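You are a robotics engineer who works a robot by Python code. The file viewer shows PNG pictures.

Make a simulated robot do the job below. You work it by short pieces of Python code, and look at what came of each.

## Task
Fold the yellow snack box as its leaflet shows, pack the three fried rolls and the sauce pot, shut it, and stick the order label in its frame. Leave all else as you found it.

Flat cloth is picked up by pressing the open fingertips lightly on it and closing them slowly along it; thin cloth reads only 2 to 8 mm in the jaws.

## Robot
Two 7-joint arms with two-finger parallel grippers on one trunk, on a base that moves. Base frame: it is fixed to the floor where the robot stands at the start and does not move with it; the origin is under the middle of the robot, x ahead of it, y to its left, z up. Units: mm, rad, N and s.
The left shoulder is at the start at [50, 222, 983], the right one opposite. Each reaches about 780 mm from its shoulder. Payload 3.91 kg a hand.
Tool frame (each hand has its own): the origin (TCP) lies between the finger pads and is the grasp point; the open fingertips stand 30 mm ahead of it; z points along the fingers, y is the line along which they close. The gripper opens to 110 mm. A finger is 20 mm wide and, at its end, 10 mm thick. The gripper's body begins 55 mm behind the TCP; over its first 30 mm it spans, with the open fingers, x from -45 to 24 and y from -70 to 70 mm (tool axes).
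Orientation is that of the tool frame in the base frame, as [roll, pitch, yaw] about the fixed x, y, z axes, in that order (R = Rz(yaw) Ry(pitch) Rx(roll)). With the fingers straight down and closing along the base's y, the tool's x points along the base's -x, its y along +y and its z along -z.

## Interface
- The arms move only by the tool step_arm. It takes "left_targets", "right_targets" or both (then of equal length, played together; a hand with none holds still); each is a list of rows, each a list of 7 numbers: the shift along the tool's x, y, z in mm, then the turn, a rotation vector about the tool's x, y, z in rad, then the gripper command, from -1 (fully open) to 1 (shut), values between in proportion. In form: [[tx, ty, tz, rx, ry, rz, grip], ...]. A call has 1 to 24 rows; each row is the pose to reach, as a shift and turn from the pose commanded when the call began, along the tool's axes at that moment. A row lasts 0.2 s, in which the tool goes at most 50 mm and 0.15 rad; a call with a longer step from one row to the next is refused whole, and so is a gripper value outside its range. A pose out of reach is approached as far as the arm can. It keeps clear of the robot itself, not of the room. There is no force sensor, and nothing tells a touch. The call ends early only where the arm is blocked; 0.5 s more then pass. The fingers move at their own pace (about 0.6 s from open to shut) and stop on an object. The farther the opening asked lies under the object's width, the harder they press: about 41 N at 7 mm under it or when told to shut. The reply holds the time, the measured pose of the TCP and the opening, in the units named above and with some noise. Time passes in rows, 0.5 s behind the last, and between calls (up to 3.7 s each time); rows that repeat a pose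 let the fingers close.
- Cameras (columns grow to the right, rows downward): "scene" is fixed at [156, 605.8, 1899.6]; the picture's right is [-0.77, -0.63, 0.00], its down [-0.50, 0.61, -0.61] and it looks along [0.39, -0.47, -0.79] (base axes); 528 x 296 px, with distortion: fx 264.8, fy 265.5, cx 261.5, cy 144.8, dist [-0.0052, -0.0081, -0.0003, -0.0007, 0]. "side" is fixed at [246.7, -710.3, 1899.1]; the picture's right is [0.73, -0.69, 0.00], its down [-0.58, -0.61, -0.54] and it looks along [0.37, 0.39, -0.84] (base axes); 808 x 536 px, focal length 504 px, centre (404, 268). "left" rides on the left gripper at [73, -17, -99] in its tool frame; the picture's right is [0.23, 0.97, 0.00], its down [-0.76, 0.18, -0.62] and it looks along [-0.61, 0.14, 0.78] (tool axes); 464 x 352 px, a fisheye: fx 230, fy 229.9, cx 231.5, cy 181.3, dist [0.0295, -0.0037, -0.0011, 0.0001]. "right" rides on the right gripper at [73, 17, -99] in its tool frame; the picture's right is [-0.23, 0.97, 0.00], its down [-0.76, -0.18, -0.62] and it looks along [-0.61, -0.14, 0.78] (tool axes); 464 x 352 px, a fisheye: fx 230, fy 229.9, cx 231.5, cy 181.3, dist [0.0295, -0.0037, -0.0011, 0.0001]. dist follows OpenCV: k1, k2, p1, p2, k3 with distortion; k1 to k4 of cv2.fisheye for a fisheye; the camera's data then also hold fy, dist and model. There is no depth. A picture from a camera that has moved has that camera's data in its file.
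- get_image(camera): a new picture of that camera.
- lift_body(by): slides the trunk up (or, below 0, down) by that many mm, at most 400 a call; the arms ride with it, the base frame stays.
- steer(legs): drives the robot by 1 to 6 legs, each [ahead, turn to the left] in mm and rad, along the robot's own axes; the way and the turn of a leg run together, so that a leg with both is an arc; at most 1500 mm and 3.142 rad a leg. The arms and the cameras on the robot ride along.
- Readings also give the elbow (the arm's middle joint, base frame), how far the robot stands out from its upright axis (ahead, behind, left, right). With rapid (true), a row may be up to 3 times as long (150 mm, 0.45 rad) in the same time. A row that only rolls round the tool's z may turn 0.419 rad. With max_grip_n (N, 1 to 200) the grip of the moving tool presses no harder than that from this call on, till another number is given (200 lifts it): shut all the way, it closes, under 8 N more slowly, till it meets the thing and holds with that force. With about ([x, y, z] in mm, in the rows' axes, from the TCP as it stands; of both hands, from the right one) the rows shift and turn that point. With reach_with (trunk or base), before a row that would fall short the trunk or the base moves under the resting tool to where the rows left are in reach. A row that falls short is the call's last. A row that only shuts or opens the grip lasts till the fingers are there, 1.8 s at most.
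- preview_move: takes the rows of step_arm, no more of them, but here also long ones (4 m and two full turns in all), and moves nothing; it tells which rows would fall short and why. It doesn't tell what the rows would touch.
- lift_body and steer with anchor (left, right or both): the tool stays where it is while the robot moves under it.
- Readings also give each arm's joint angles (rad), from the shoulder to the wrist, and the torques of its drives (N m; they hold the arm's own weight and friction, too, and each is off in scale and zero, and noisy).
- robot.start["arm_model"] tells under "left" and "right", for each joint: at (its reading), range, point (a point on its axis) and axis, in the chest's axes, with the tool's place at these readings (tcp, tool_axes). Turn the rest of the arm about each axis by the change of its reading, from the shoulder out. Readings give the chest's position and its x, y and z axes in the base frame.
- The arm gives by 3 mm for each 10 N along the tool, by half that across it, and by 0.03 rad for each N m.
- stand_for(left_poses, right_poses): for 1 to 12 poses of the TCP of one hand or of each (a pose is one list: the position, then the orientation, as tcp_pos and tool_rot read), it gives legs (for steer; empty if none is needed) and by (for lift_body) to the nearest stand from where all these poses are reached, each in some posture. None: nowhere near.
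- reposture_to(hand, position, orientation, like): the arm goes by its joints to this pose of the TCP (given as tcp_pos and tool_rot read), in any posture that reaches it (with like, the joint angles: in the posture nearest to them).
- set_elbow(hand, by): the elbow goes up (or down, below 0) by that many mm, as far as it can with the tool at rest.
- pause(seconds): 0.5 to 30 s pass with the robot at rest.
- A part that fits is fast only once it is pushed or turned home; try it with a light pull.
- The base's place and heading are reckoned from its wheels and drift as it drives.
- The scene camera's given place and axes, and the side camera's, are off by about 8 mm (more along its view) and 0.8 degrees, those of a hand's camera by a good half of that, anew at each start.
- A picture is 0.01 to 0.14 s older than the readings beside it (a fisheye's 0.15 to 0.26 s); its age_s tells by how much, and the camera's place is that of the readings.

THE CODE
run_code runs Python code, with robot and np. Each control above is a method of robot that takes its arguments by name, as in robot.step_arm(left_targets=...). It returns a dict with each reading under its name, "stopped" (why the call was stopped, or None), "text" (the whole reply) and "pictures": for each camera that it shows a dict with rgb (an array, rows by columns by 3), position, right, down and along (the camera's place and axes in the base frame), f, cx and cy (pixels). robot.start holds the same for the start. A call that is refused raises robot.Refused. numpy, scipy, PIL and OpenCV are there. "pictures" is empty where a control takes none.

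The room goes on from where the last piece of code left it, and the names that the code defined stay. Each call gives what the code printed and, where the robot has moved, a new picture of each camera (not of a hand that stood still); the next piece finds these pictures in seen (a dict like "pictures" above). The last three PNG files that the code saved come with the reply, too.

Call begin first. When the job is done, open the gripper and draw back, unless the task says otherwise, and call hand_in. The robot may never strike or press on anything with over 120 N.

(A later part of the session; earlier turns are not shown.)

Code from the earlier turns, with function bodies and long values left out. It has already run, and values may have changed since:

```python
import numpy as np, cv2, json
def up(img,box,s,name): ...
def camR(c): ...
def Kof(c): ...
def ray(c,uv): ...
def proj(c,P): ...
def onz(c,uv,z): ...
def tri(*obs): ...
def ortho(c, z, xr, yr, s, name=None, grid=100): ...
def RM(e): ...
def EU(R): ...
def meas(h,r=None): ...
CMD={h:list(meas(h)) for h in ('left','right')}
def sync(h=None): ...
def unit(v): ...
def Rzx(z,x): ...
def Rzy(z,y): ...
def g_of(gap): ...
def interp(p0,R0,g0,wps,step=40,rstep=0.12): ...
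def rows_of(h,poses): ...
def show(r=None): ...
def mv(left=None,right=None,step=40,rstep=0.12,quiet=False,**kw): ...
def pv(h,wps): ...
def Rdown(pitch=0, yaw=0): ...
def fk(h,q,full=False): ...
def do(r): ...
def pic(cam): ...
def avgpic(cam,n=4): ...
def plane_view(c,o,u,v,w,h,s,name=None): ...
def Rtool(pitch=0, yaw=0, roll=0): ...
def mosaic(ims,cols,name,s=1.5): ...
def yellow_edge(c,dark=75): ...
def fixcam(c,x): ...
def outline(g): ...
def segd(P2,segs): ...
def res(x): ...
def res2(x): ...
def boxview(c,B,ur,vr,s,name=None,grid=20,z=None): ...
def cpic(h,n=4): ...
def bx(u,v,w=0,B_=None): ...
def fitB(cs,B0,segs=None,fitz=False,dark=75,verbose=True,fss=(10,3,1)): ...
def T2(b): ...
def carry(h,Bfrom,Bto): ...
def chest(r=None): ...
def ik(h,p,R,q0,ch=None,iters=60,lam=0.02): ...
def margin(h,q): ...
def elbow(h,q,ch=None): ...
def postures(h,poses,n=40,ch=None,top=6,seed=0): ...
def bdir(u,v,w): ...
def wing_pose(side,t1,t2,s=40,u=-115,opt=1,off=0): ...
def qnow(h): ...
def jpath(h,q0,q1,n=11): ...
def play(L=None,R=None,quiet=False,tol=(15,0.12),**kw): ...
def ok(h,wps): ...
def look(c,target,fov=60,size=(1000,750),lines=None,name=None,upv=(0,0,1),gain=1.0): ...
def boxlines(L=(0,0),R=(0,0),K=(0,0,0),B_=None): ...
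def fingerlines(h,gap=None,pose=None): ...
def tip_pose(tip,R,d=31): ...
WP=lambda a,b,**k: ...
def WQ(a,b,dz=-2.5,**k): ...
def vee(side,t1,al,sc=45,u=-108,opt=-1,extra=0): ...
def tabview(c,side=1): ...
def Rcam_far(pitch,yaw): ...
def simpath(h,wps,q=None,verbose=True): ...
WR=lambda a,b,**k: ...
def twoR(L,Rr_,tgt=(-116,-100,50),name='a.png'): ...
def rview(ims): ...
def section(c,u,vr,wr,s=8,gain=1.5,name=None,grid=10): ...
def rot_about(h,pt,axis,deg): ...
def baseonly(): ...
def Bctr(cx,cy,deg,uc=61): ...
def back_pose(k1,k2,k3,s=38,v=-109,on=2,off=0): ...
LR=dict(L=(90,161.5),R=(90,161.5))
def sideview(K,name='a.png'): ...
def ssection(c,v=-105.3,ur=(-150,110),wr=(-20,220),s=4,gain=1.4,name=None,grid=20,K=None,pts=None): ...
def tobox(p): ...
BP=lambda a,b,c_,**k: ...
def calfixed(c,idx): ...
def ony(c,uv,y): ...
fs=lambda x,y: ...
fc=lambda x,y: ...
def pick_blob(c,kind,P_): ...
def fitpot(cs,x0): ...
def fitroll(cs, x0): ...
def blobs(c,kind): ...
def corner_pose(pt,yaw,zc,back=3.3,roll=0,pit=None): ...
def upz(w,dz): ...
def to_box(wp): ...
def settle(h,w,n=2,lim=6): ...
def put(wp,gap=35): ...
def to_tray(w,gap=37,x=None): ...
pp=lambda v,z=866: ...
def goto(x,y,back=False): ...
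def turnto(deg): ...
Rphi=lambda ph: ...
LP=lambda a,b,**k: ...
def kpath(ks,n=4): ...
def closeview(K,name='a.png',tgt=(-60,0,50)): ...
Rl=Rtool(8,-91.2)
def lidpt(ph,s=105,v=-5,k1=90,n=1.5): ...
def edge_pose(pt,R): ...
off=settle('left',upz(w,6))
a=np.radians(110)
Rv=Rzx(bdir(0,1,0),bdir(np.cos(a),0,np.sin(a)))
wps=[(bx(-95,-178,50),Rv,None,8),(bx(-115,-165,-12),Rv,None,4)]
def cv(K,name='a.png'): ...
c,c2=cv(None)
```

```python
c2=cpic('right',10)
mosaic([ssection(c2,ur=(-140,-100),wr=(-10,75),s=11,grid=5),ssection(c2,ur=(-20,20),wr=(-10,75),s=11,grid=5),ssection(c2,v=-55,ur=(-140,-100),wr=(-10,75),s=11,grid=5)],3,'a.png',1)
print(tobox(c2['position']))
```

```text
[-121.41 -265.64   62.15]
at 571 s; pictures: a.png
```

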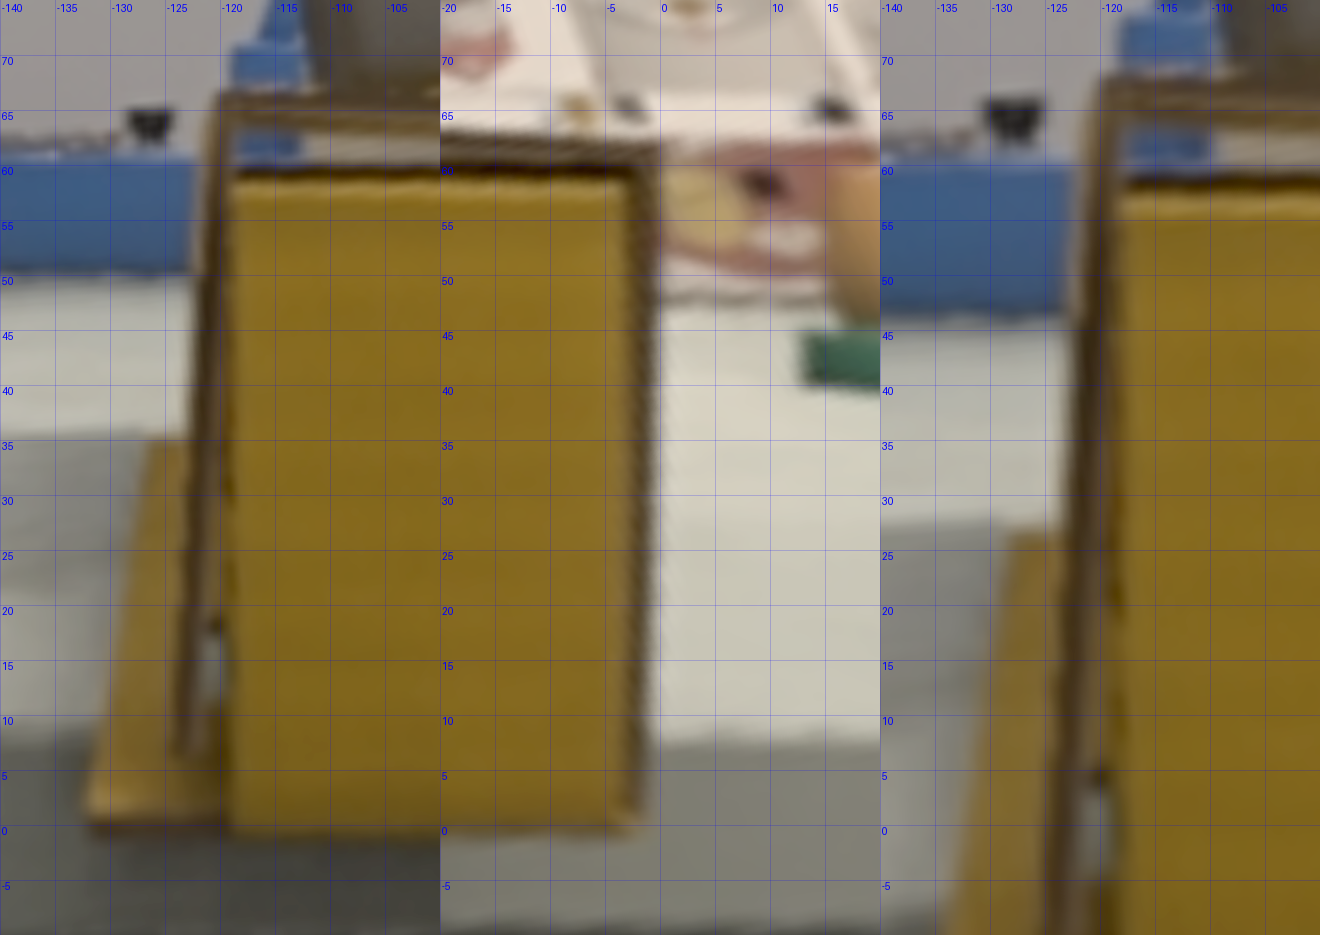

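```python
p,R=CMD['left']
mv(left=[(p+bdir(-2,0,-1),R,None,2),(p+bdir(-2.5,0,-2),R,None,2)],step=8)
def zoom():
    c2=cpic('right',10)
    mosaic([ssection(c2,ur=(-140,-100),wr=(-10,75),s=11,grid=5),ssection(c2,ur=(-20,20),wr=(-10,75),s=11,grid=5)],2,'a.png',1)
    c=cpic('left',8); look(c,bx(-120,0,10),70,size=(1300,700),name='b.png',gain=1.4)
zoom()
```

```text
left [665.9 600.3 959.9] err [0.74 0.46 2.6 ] rot err 0.001 gap 50.1 q [1.49, 0.39, -1.36, 1.05, 1.53, -1.61, -0.93] elb [428.2, 782.3, 1112.6]
right [508.9 619.4 848.6] err [ 1.96 -2.23 -0.4 ] rot err 0.002 gap 12.2 q [0.68, -0.27, -1.73, 1.2, -0.83, -1.63, -1.74] elb [314.7, 342.8, 914.9]
t 572.2 base [94.8, 471.5, -0.008] chest [92.2, 468.8, 1133.6] stopped None
at 572 s; pictures: scene, side, a.png, b.png
```

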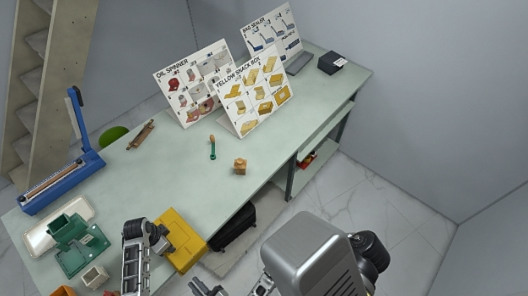

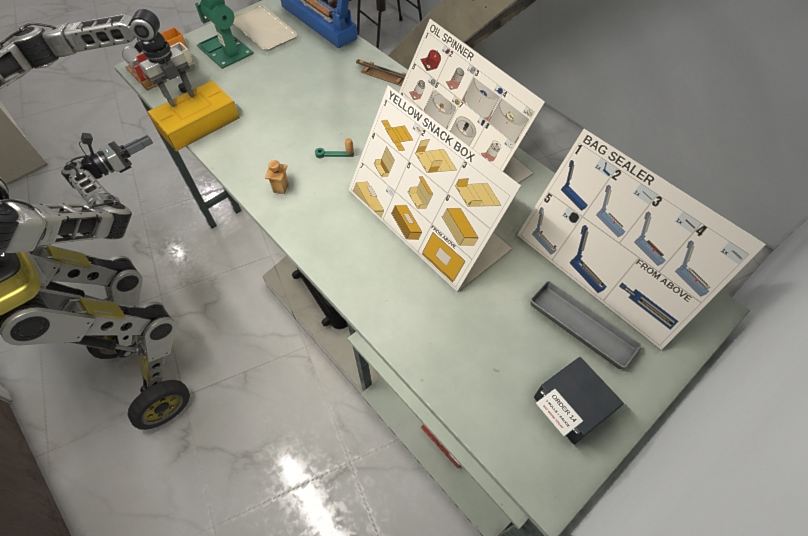

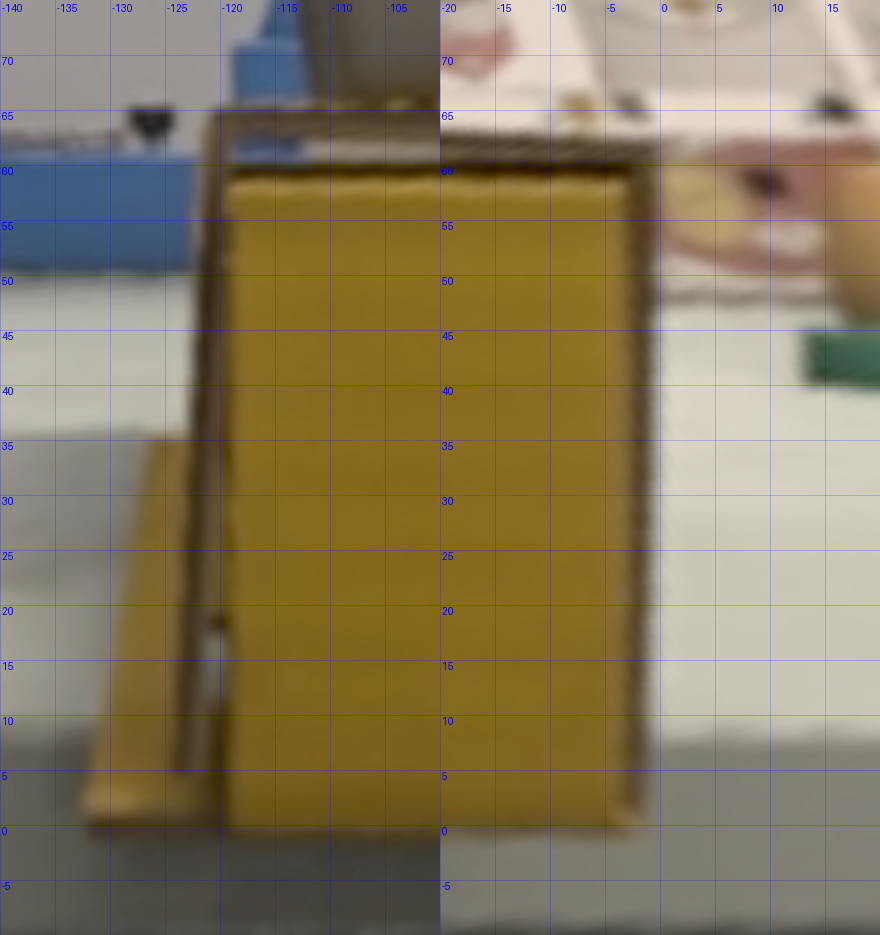

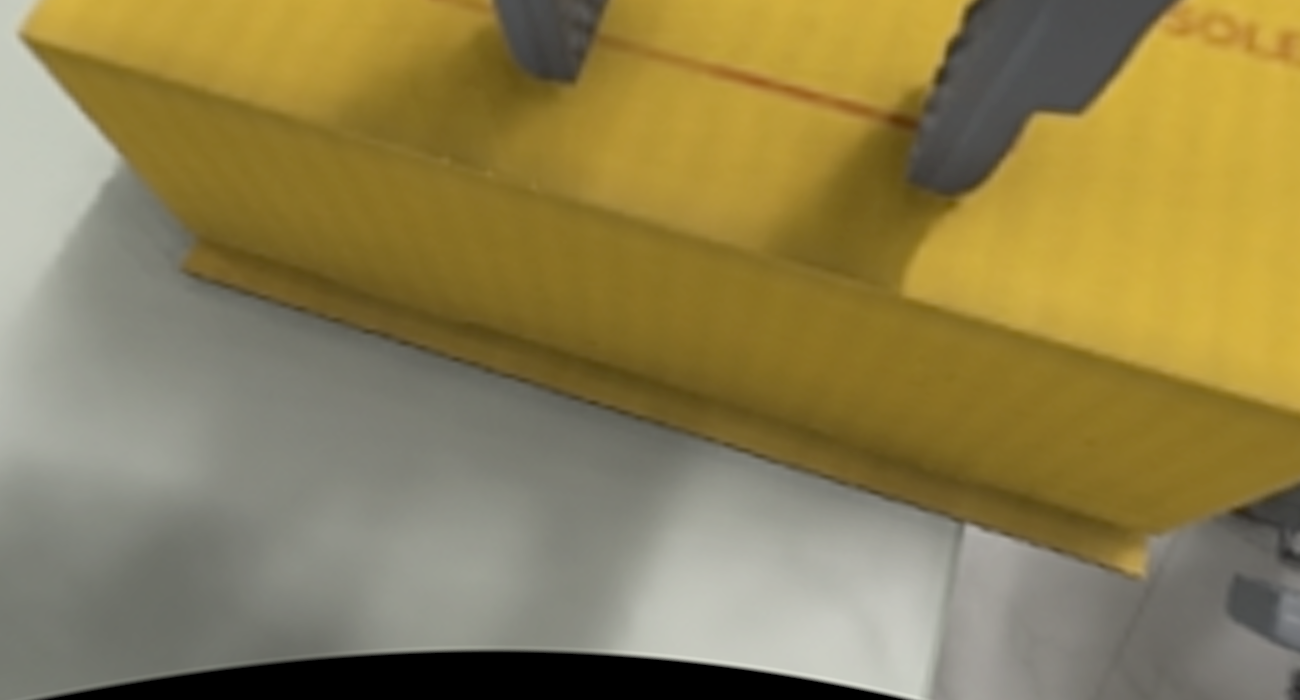

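```python
Rv9=Rzx(bdir(0,1,0),bdir(0,0,1))
wps=[(bx(-130,-160,10),Rv9,1,4),(bx(-144,-150,17),Rv9,1,2),(bx(-144,-120,17),Rv9,1,3)]
ok('right',wps)
mv(right=wps,step=15,max_grip_n=10)
c2=cpic('right',8); print(tobox(c2['position']), tobox(meas('right')[0]))
ssection(c2,v=-100,ur=(-165,-85),wr=(-15,80),s=9,grid=5,name='a.png')
c=cpic('left',8); look(c,bx(-120,-60,10),70,size=(1300,700),name='b.png',gain=1.4);
```

```text
Traceback (most recent call last):
  File "code113", line 3, in <module>
    ok('right',wps)
    ~~^^^^^^^^^^^^^
  File "code25", line 28, in ok
    if 'every row' not in t: raise RuntimeError(t)
                             ^^^^^^^^^^^^^^^^^^^^^
RuntimeError: right hand would fall short: row 8, 9 (row 8: the arm would meet the robot's body; short by 10.0 mm and 0.0 rad; the last pose is in reach with the trunk moved by -50.0 mm; with reach_with the robot looks for a place from which the rows are in reach)
at 572 s; pictures: scene, side
```

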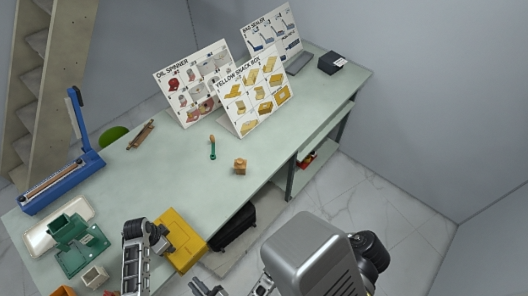

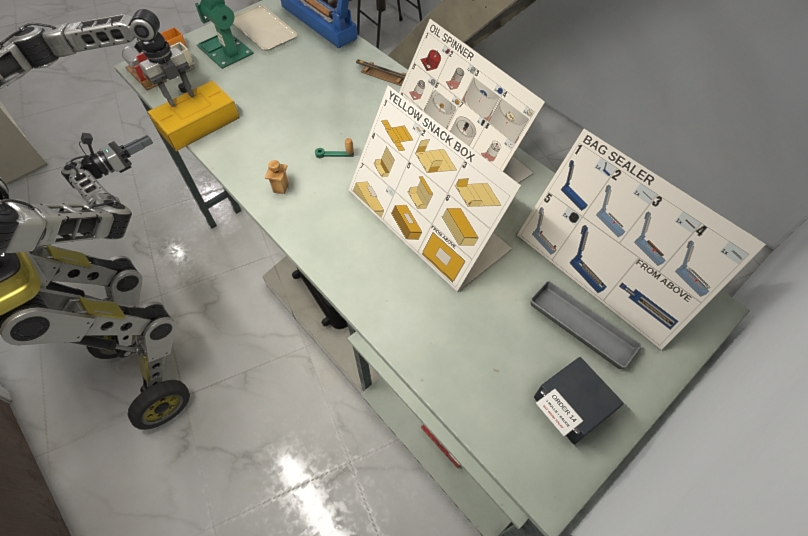

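```python
def Rlev(pit,yw):
    a=np.radians(pit); b=np.radians(yw)
    z=bdir(-np.sin(b)*np.cos(a),np.cos(b)*np.cos(a),-np.sin(a)); return Rzx(z,bdir(0,0,1))
for pit,yw in [(10,0),(20,0),(30,0),(0,8),(10,8),(20,8),(0,15)]:
    R_=Rlev(pit,yw); tip=bx(-146,-90,16); P=tip-31*R_[:,2]
    wps=[(P+bdir(10,-40,0),R_,1,4),(P+bdir(0,-30,0),R_,1,2),(P,R_,1,3)]
    try: ok('right',wps); print(pit,yw,'ok')
    except Exception as e: print(pit,yw,str(e)[:150])
```

```text
10 0 right hand would fall short: row 8, 9 (row 8: the arm would meet the robot's body; short by 10.0 mm and 0.0 rad; the last pose is in reach with the tr
20 0 right hand would fall short: row 6, 7, 8, 9 (row 6: the arm would meet the robot's body; short by 7.0 mm and 0.0 rad; another posture of the arm reach
30 0 ok
0 8 ok
10 8 ok
20 8 ok
0 15 ok
at 572 s; pictures: scene, side
```

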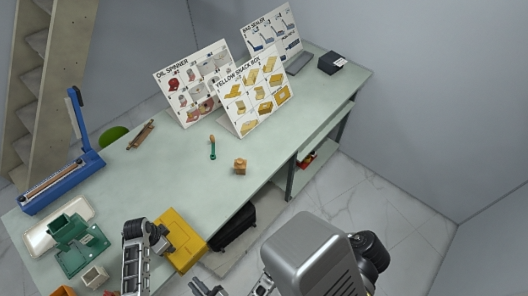

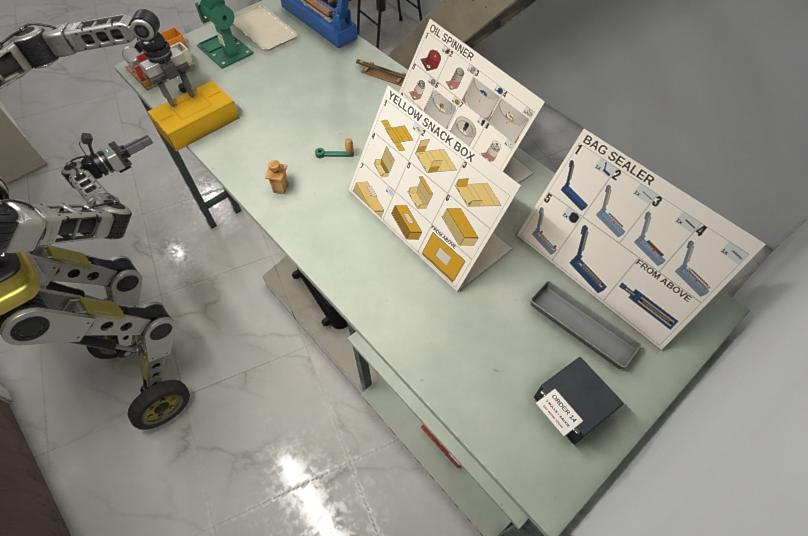

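```python
R_=Rlev(0,8); P=bx(-146,-91,18)-31*R_[:,2]
wps=[(P+bdir(10,-40,0),R_,1,4),(P+bdir(0,-30,0),R_,1,2),(P,R_,1,3)]
mv(right=wps,step=15,max_grip_n=10)
def zoom2():
    c2=cpic('right',8); print(tobox(c2['position']), tobox(meas('right')[0]))
    ssection(c2,v=-103,ur=(-165,-85),wr=(-15,80),s=9,grid=5,name='a.png')
    c=cpic('left',8); look(c,bx(-120,-60,10),70,size=(1300,700),name='b.png',gain=1.4);
zoom2()
```

```text
left [665.8 600.7 959.9] err [0.64 0.86 2.6 ] rot err 0.001 gap 50.1 q [1.49, 0.39, -1.36, 1.05, 1.53, -1.61, -0.93] elb [426.3, 787.1, 1115.6]
right [552.2 645.3 875.5] err [ 1.4 -2.1 -3.5] rot err 0.004 gap 0.4 q [0.75, -0.26, -1.62, 1.19, -0.83, -1.4, -1.44] elb [332.5, 337.5, 925.4]
t 574.5 base [94.7, 471.5, -0.008] chest [92.1, 468.8, 1133.6] stopped None
[-107.35 -218.22   89.79] [-139.61 -120.25   14.5 ]
at 574 s; pictures: scene, right, side, a.png, b.png
```

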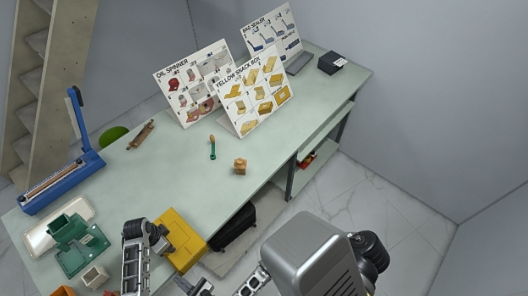

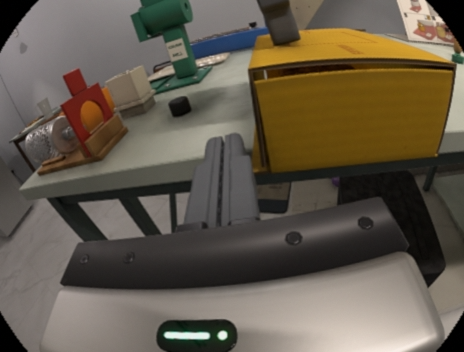

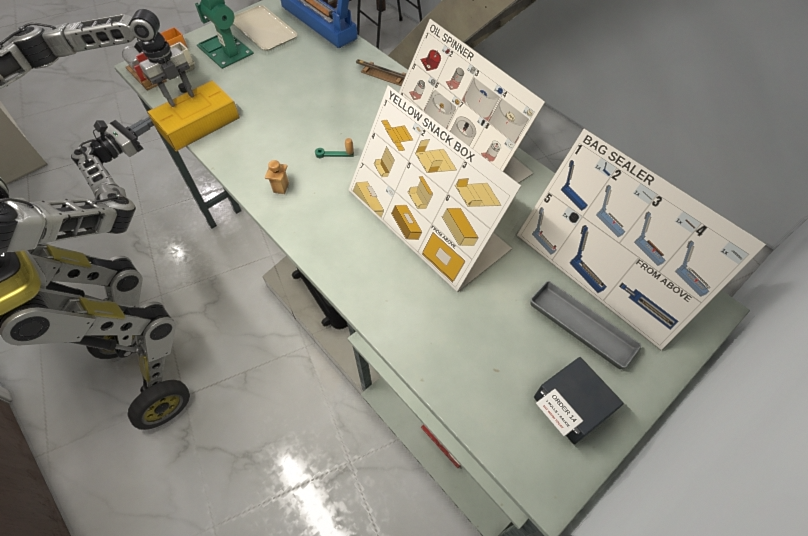

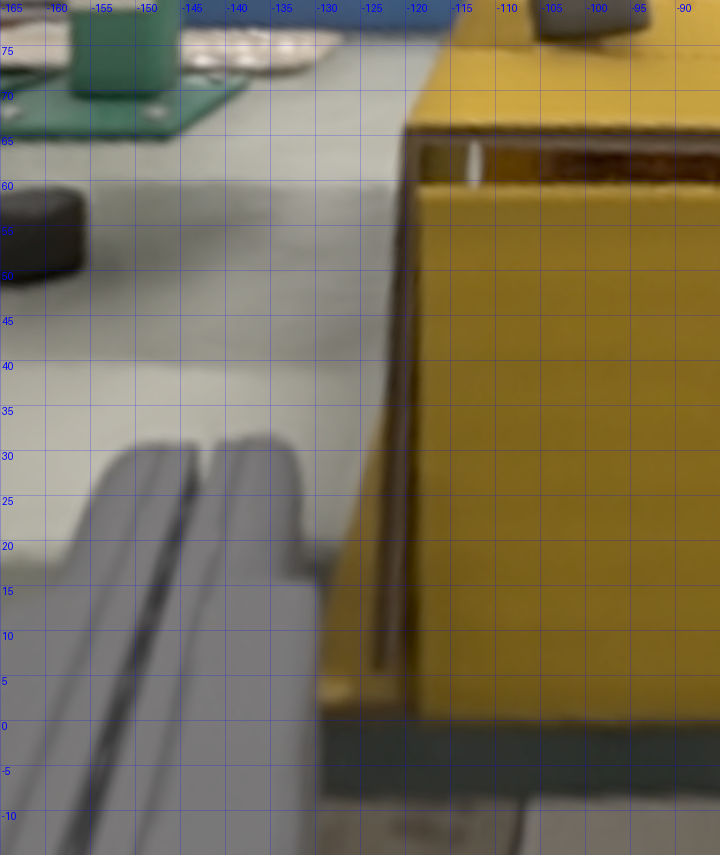

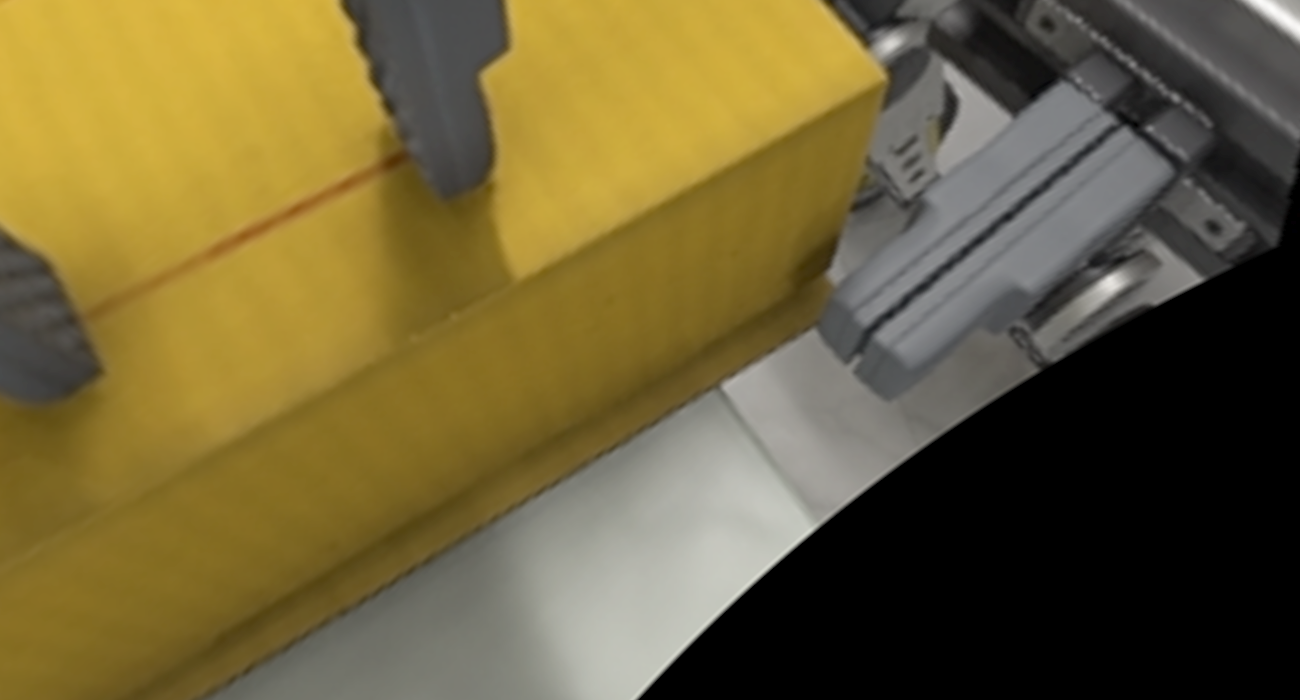

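```python
p,R=CMD['right']
mv(right=[(p+bdir(2,1,4),R,None,1),(p+bdir(8,1,4),R,None,3)],step=5)
zoom2()
```

```text
left [665.8 600.8 959.9] err [0.64 0.96 2.6 ] rot err 0.001 gap 50.1 q [1.49, 0.39, -1.36, 1.05, 1.53, -1.61, -0.93] elb [426.3, 787.1, 1115.6]
right [552.5 638.5 882.4] err [ 0.87 -0.88 -0.6 ] rot err 0.004 gap 0.4 q [0.75, -0.23, -1.61, 1.24, -0.82, -1.4, -1.47] elb [334.4, 330.7, 925.4]
t 575.7 base [94.8, 471.5, -0.008] chest [92.1, 468.8, 1133.6] stopped None
[ -99.26 -217.85   96.39] [-132.82 -119.81   21.4 ]
at 576 s; pictures: scene, right, side, a.png, b.png
```

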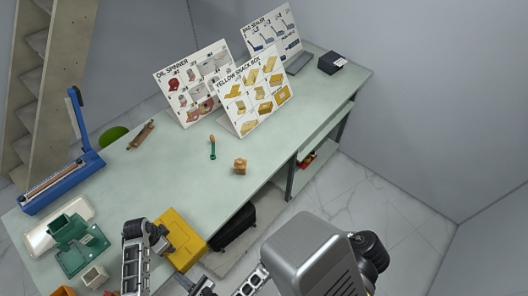

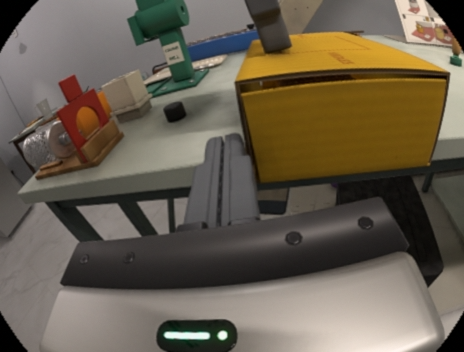

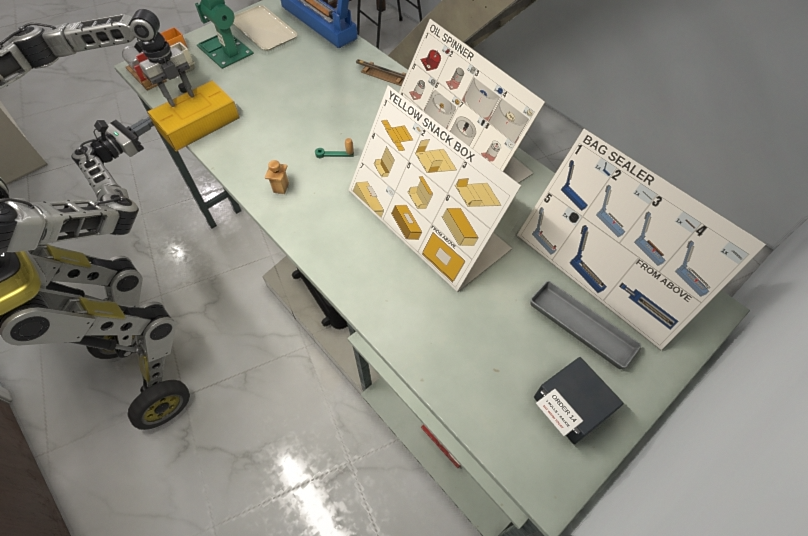

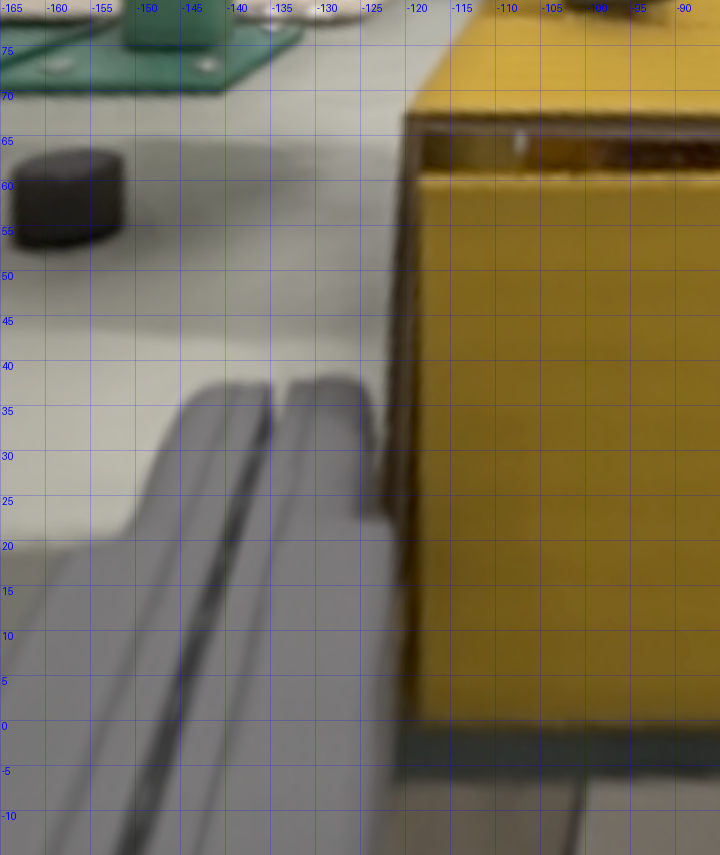

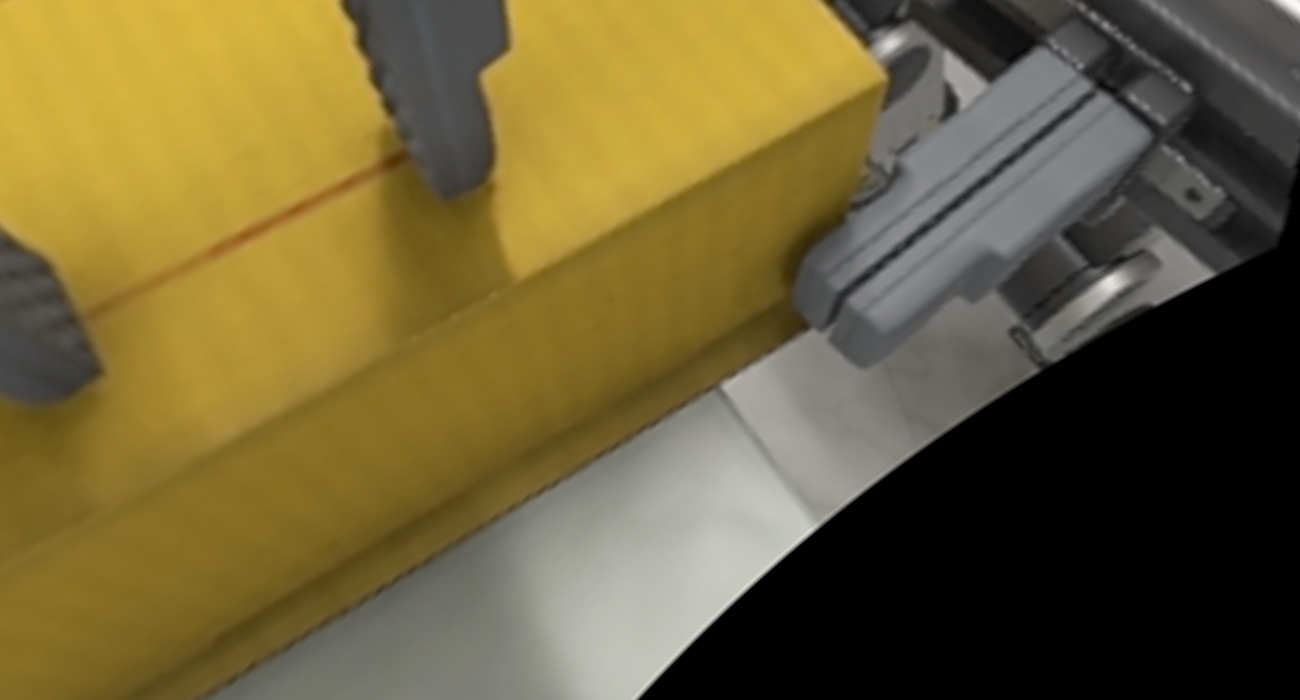

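```python
p,R=CMD['right']
mv(right=[(p+bdir(3,0,0),R,None,3)],step=5)
zoom2()
```

```text
left [665.8 600.8 959.9] err [0.64 0.96 2.6 ] rot err 0.001 gap 50.1 q [1.49, 0.39, -1.36, 1.05, 1.53, -1.61, -0.93] elb [426.3, 787.1, 1115.6]
right [552.8 636.8 881.9] err [ 1.23  0.42 -1.1 ] rot err 0.006 gap 0.3 q [0.75, -0.22, -1.61, 1.25, -0.82, -1.41, -1.47] elb [337.5, 330.8, 922.7]
t 576.4 base [94.8, 471.5, -0.008] chest [92.1, 468.9, 1133.6] stopped None
[ -98.25 -217.92   96.19] [-131.13 -119.47   20.9 ]
at 576 s; pictures: scene, right, side, a.png, b.png
```

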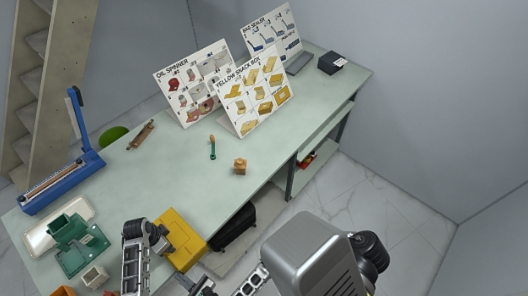

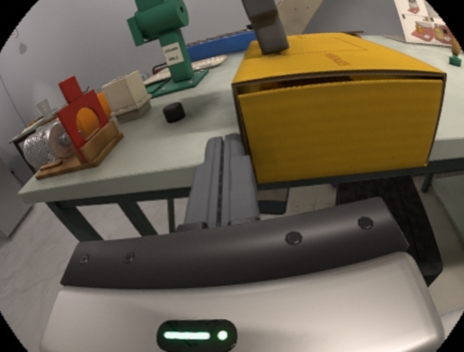

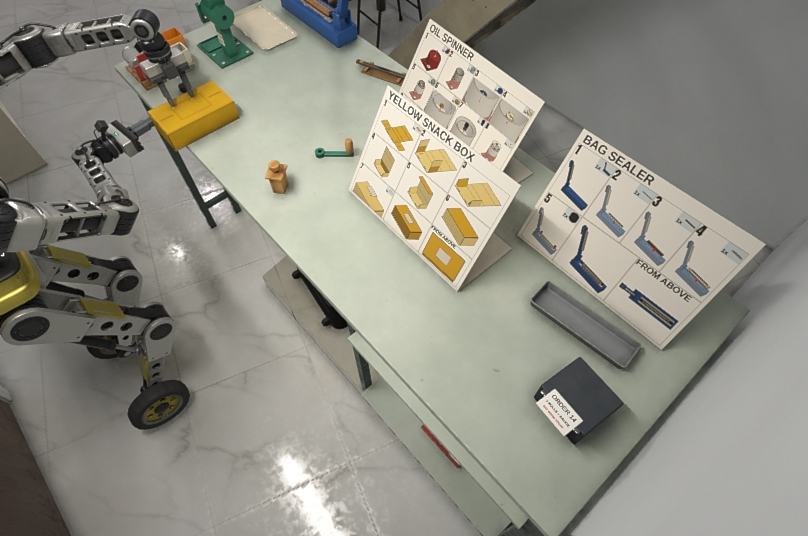

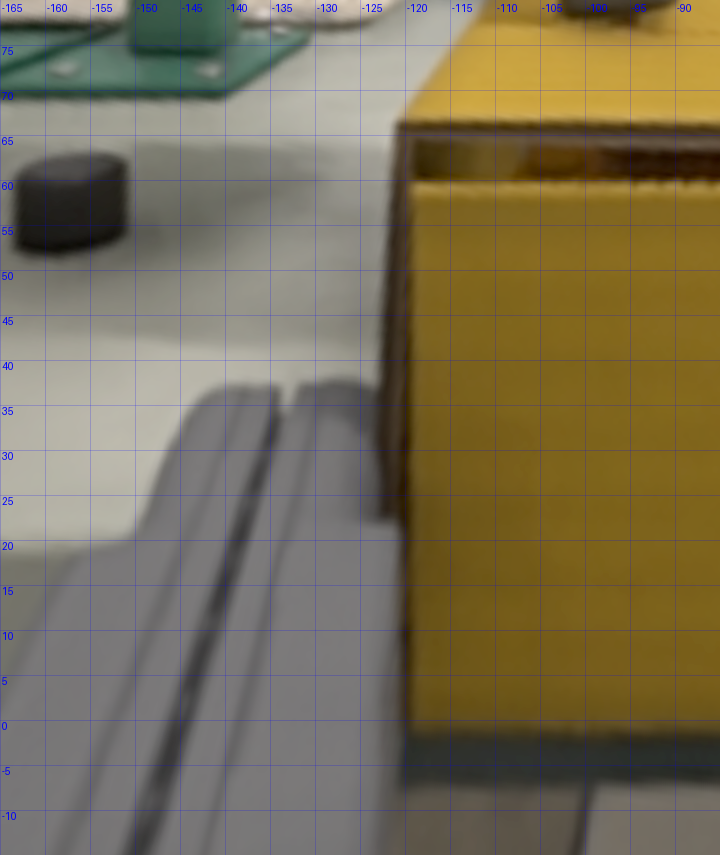

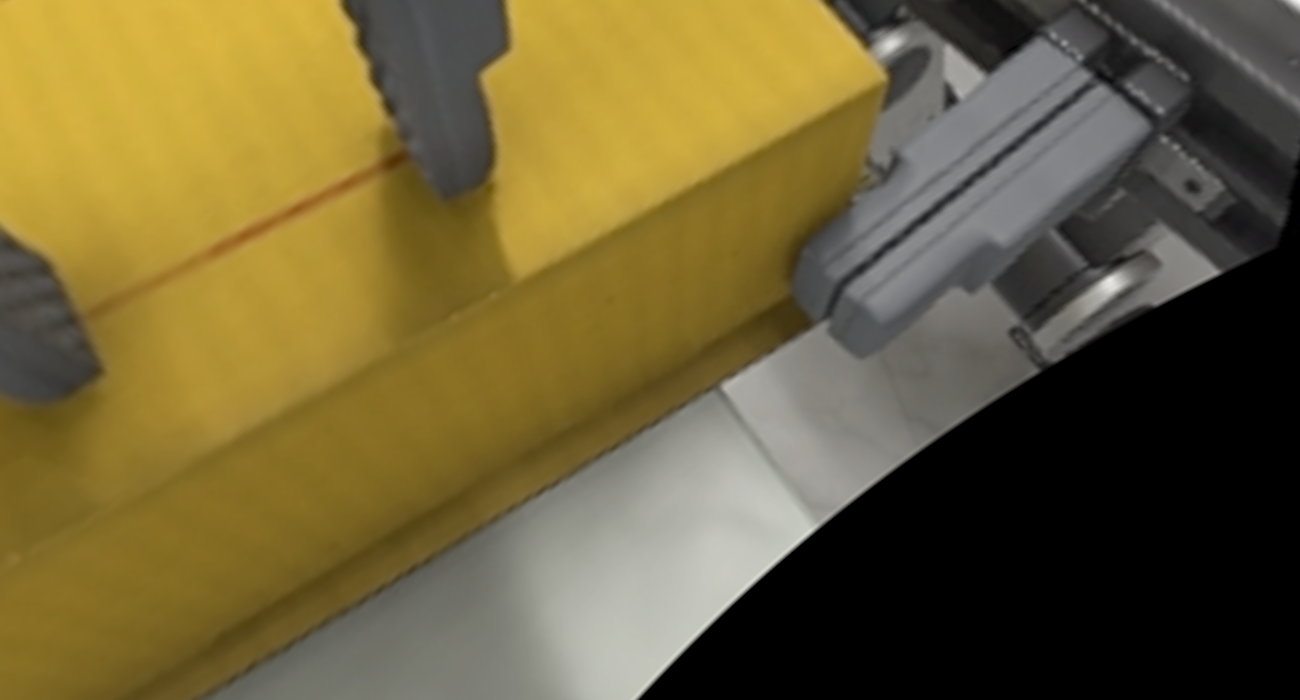

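```python
p,R=CMD['right']; pl,Rl_=CMD['left']
mv(right=[(p+bdir(2,0,0),R,None,3)],left=[(pl+[0,0,2.0],Rl_,None,3)],step=5)
zoom2()
```

```text
left [666.7 601.2 957.7] err [ 1.54  1.36 -1.6 ] rot err 0.003 gap 50.1 q [1.49, 0.39, -1.36, 1.05, 1.53, -1.61, -0.93] elb [427.6, 784.5, 1115.0]
right [553.  633.  881.1] err [ 1.48 -1.39 -1.9 ] rot err 0.006 gap 0.4 q [0.76, -0.21, -1.61, 1.26, -0.82, -1.41, -1.47] elb [336.1, 325.1, 923.3]
t 577.2 base [94.8, 471.5, -0.008] chest [92.3, 469.0, 1133.5] stopped None
[ -94.79 -216.66   94.59] [-127.33 -119.19   20.1 ]
at 577 s; pictures: scene, right, side, a.png, b.png
```

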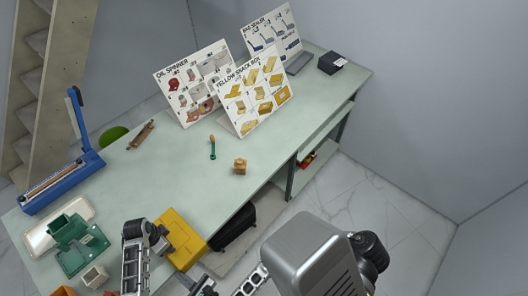

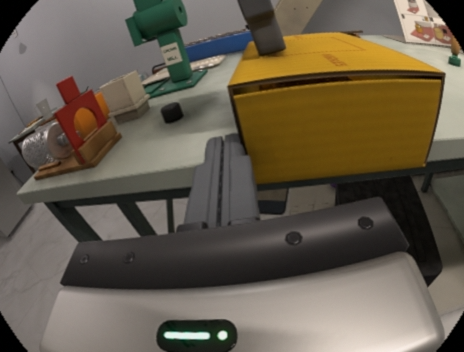

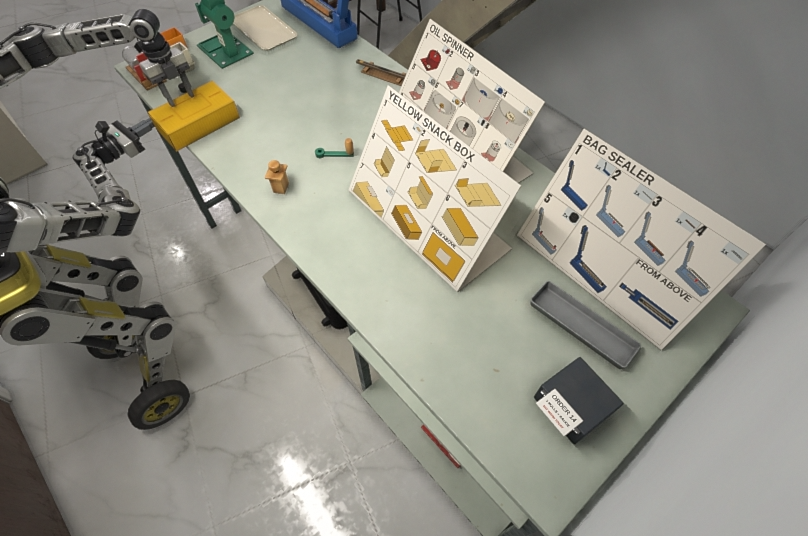

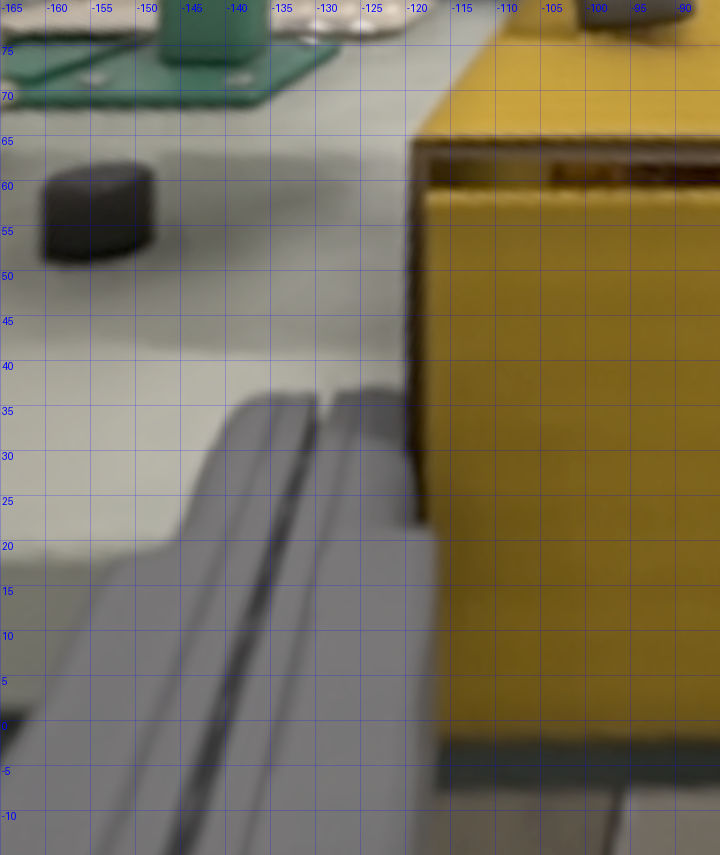

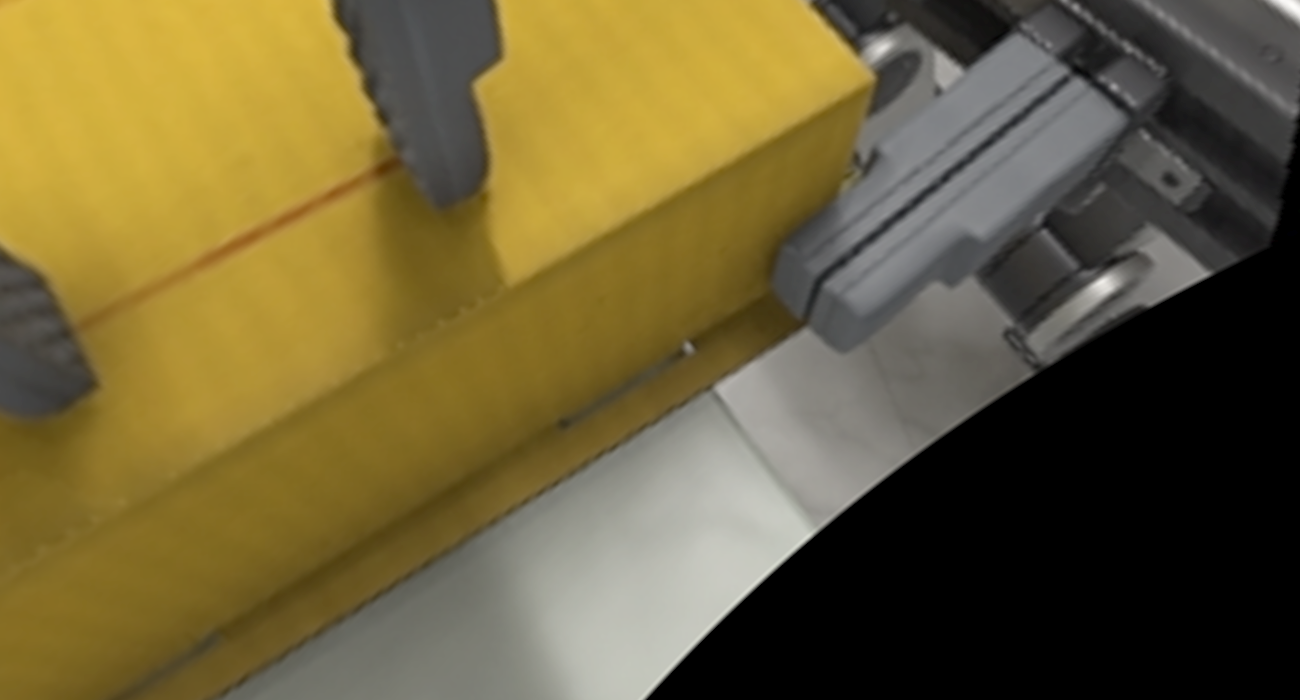

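```python
pl,Rl_=CMD['left']
mv(left=[(pl+[0,0,-3.0],Rl_,None,2),(pl+[0,0,-6.0],Rl_,None,3)],step=5)
zoom2()
```

```text
left [664.3 601.2 955.2] err [-0.86  1.36  1.9 ] rot err 0.003 gap 50.0 q [1.49, 0.4, -1.37, 1.06, 1.54, -1.6, -0.93] elb [424.7, 785.7, 1117.9]
right [552.7 632.9 881. ] err [ 1.18 -1.49 -2.  ] rot err 0.006 gap 0.4 q [0.77, -0.21, -1.62, 1.26, -0.81, -1.42, -1.47] elb [339.4, 326.8, 924.5]
t 578.5 base [94.8, 471.5, -0.008] chest [90.0, 468.5, 1132.3] stopped None
[ -94.68 -216.85   94.49] [-127.23 -119.49   20.  ]
at 579 s; pictures: scene, side, a.png, b.png
```

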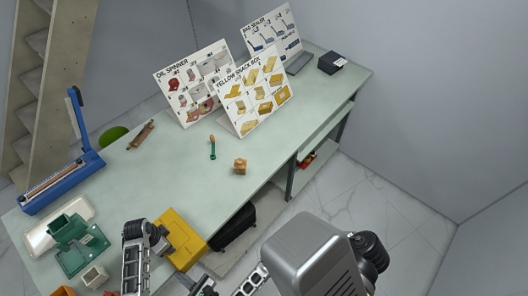

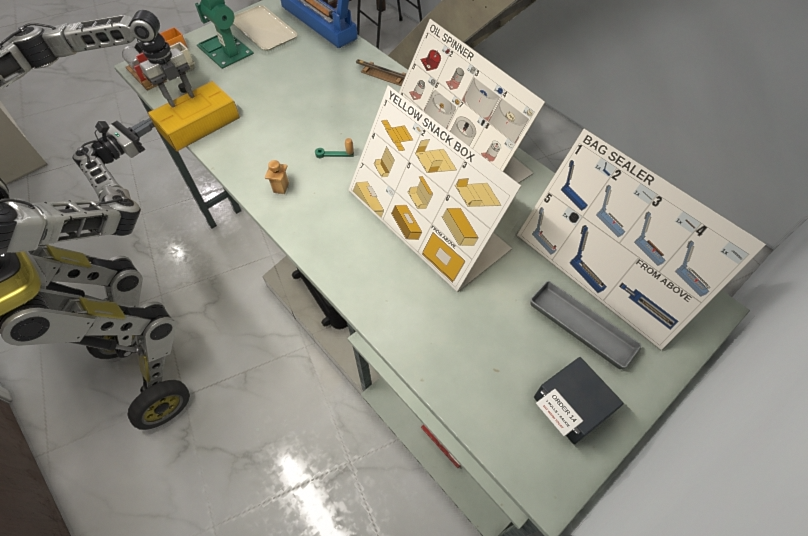

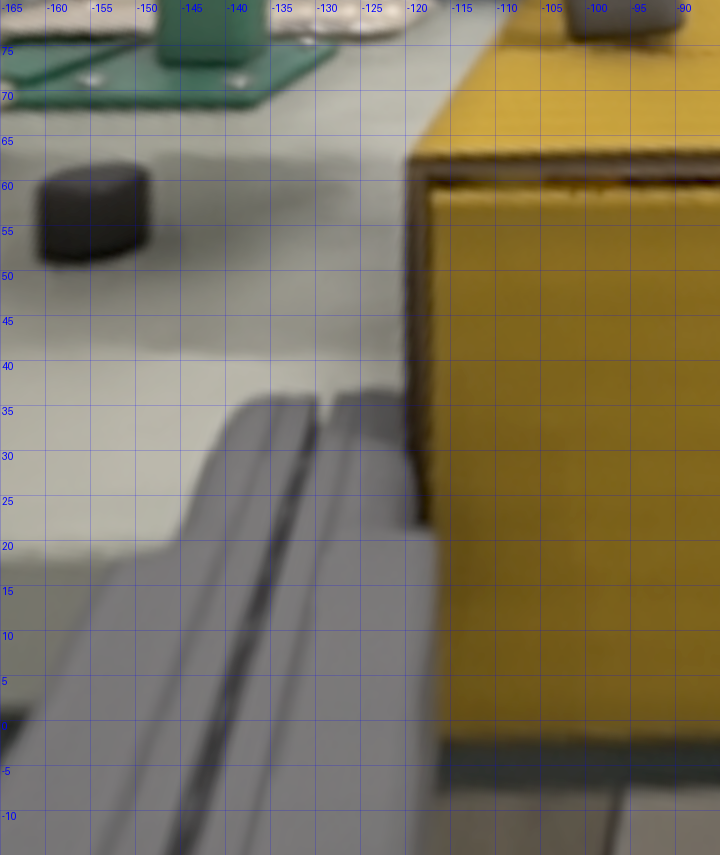

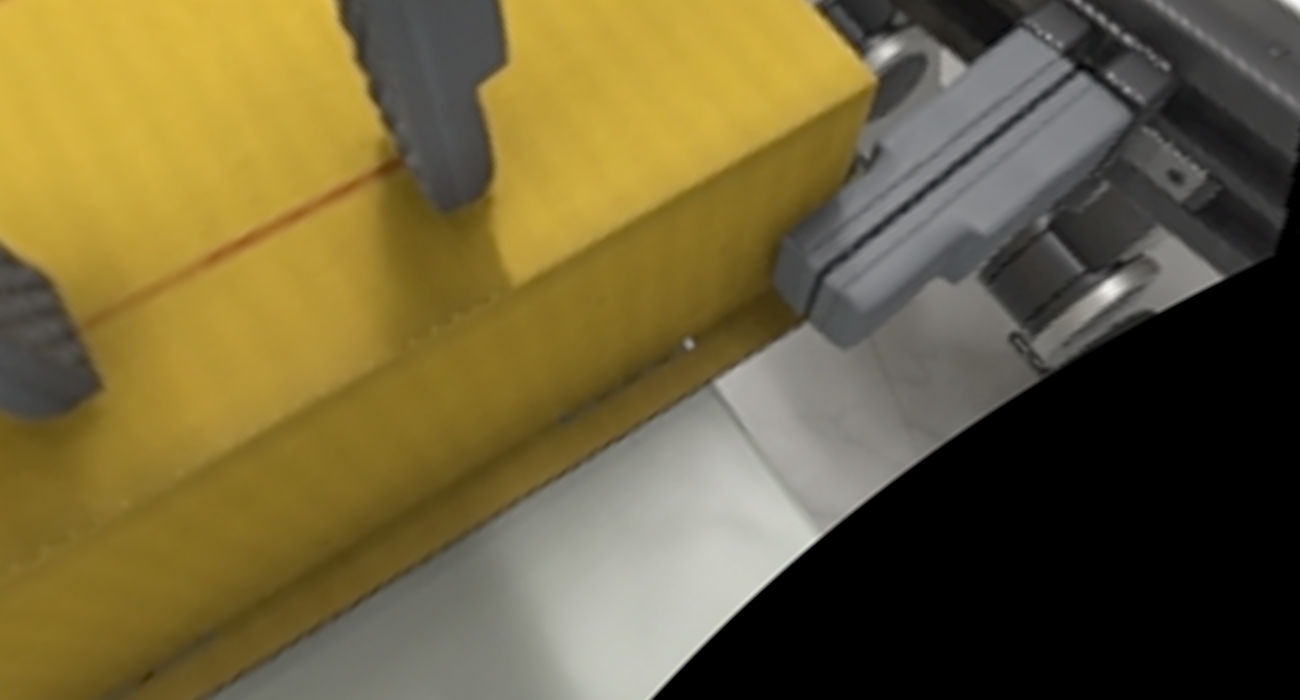

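```python
pl,Rl_=CMD['left']; p,R=CMD['right']
mv(left=[(pl+[0,0,-2.0],Rl_,None,3)],step=5)
mv(right=[(p+bdir(-6,0,0),R,None,2),(p+bdir(-6,-45,0),R,None,3),(bx(-115,-165,-12),Rv,None,4)],step=15,quiet=True)
mv(left=[(pl+[0,0,5],Rl_,None,2),(pl+[0,0,15],Rl_,None,3)],step=5)
zoom()
```

```text
left [664.3 601.2 955.2] err [-0.86  1.36  3.9 ] rot err 0.003 gap 50.0 q [1.49, 0.4, -1.37, 1.05, 1.53, -1.6, -0.93] elb [424.7, 785.7, 1117.9]
right [554.1 633.1 881.5] err [ 2.58 -1.29 -1.5 ] rot err 0.006 gap 0.5 q [0.77, -0.21, -1.62, 1.26, -0.81, -1.42, -1.47] elb [340.0, 328.5, 921.2]
t 579.2 base [94.8, 471.5, -0.008] chest [89.8, 468.5, 1132.3] stopped None
left [666.3 601.3 968. ] err [ 1.14  1.46 -0.3 ] rot err 0.001 gap 50.1 q [1.51, 0.39, -1.36, 1.05, 1.54, -1.62, -0.93] elb [426.7, 784.9, 1117.9]
right [508.9 621.1 847.5] err [ 1.96 -0.53 -1.5 ] rot err 0.002 gap 0.5 q [0.68, -0.27, -1.72, 1.2, -0.84, -1.63, -1.75] elb [316.3, 349.6, 913.3]
t 583.1 base [94.8, 471.5, -0.008] chest [90.5, 468.6, 1132.3] stopped None
at 583 s; pictures: scene, right, left, side, a.png, b.png
```

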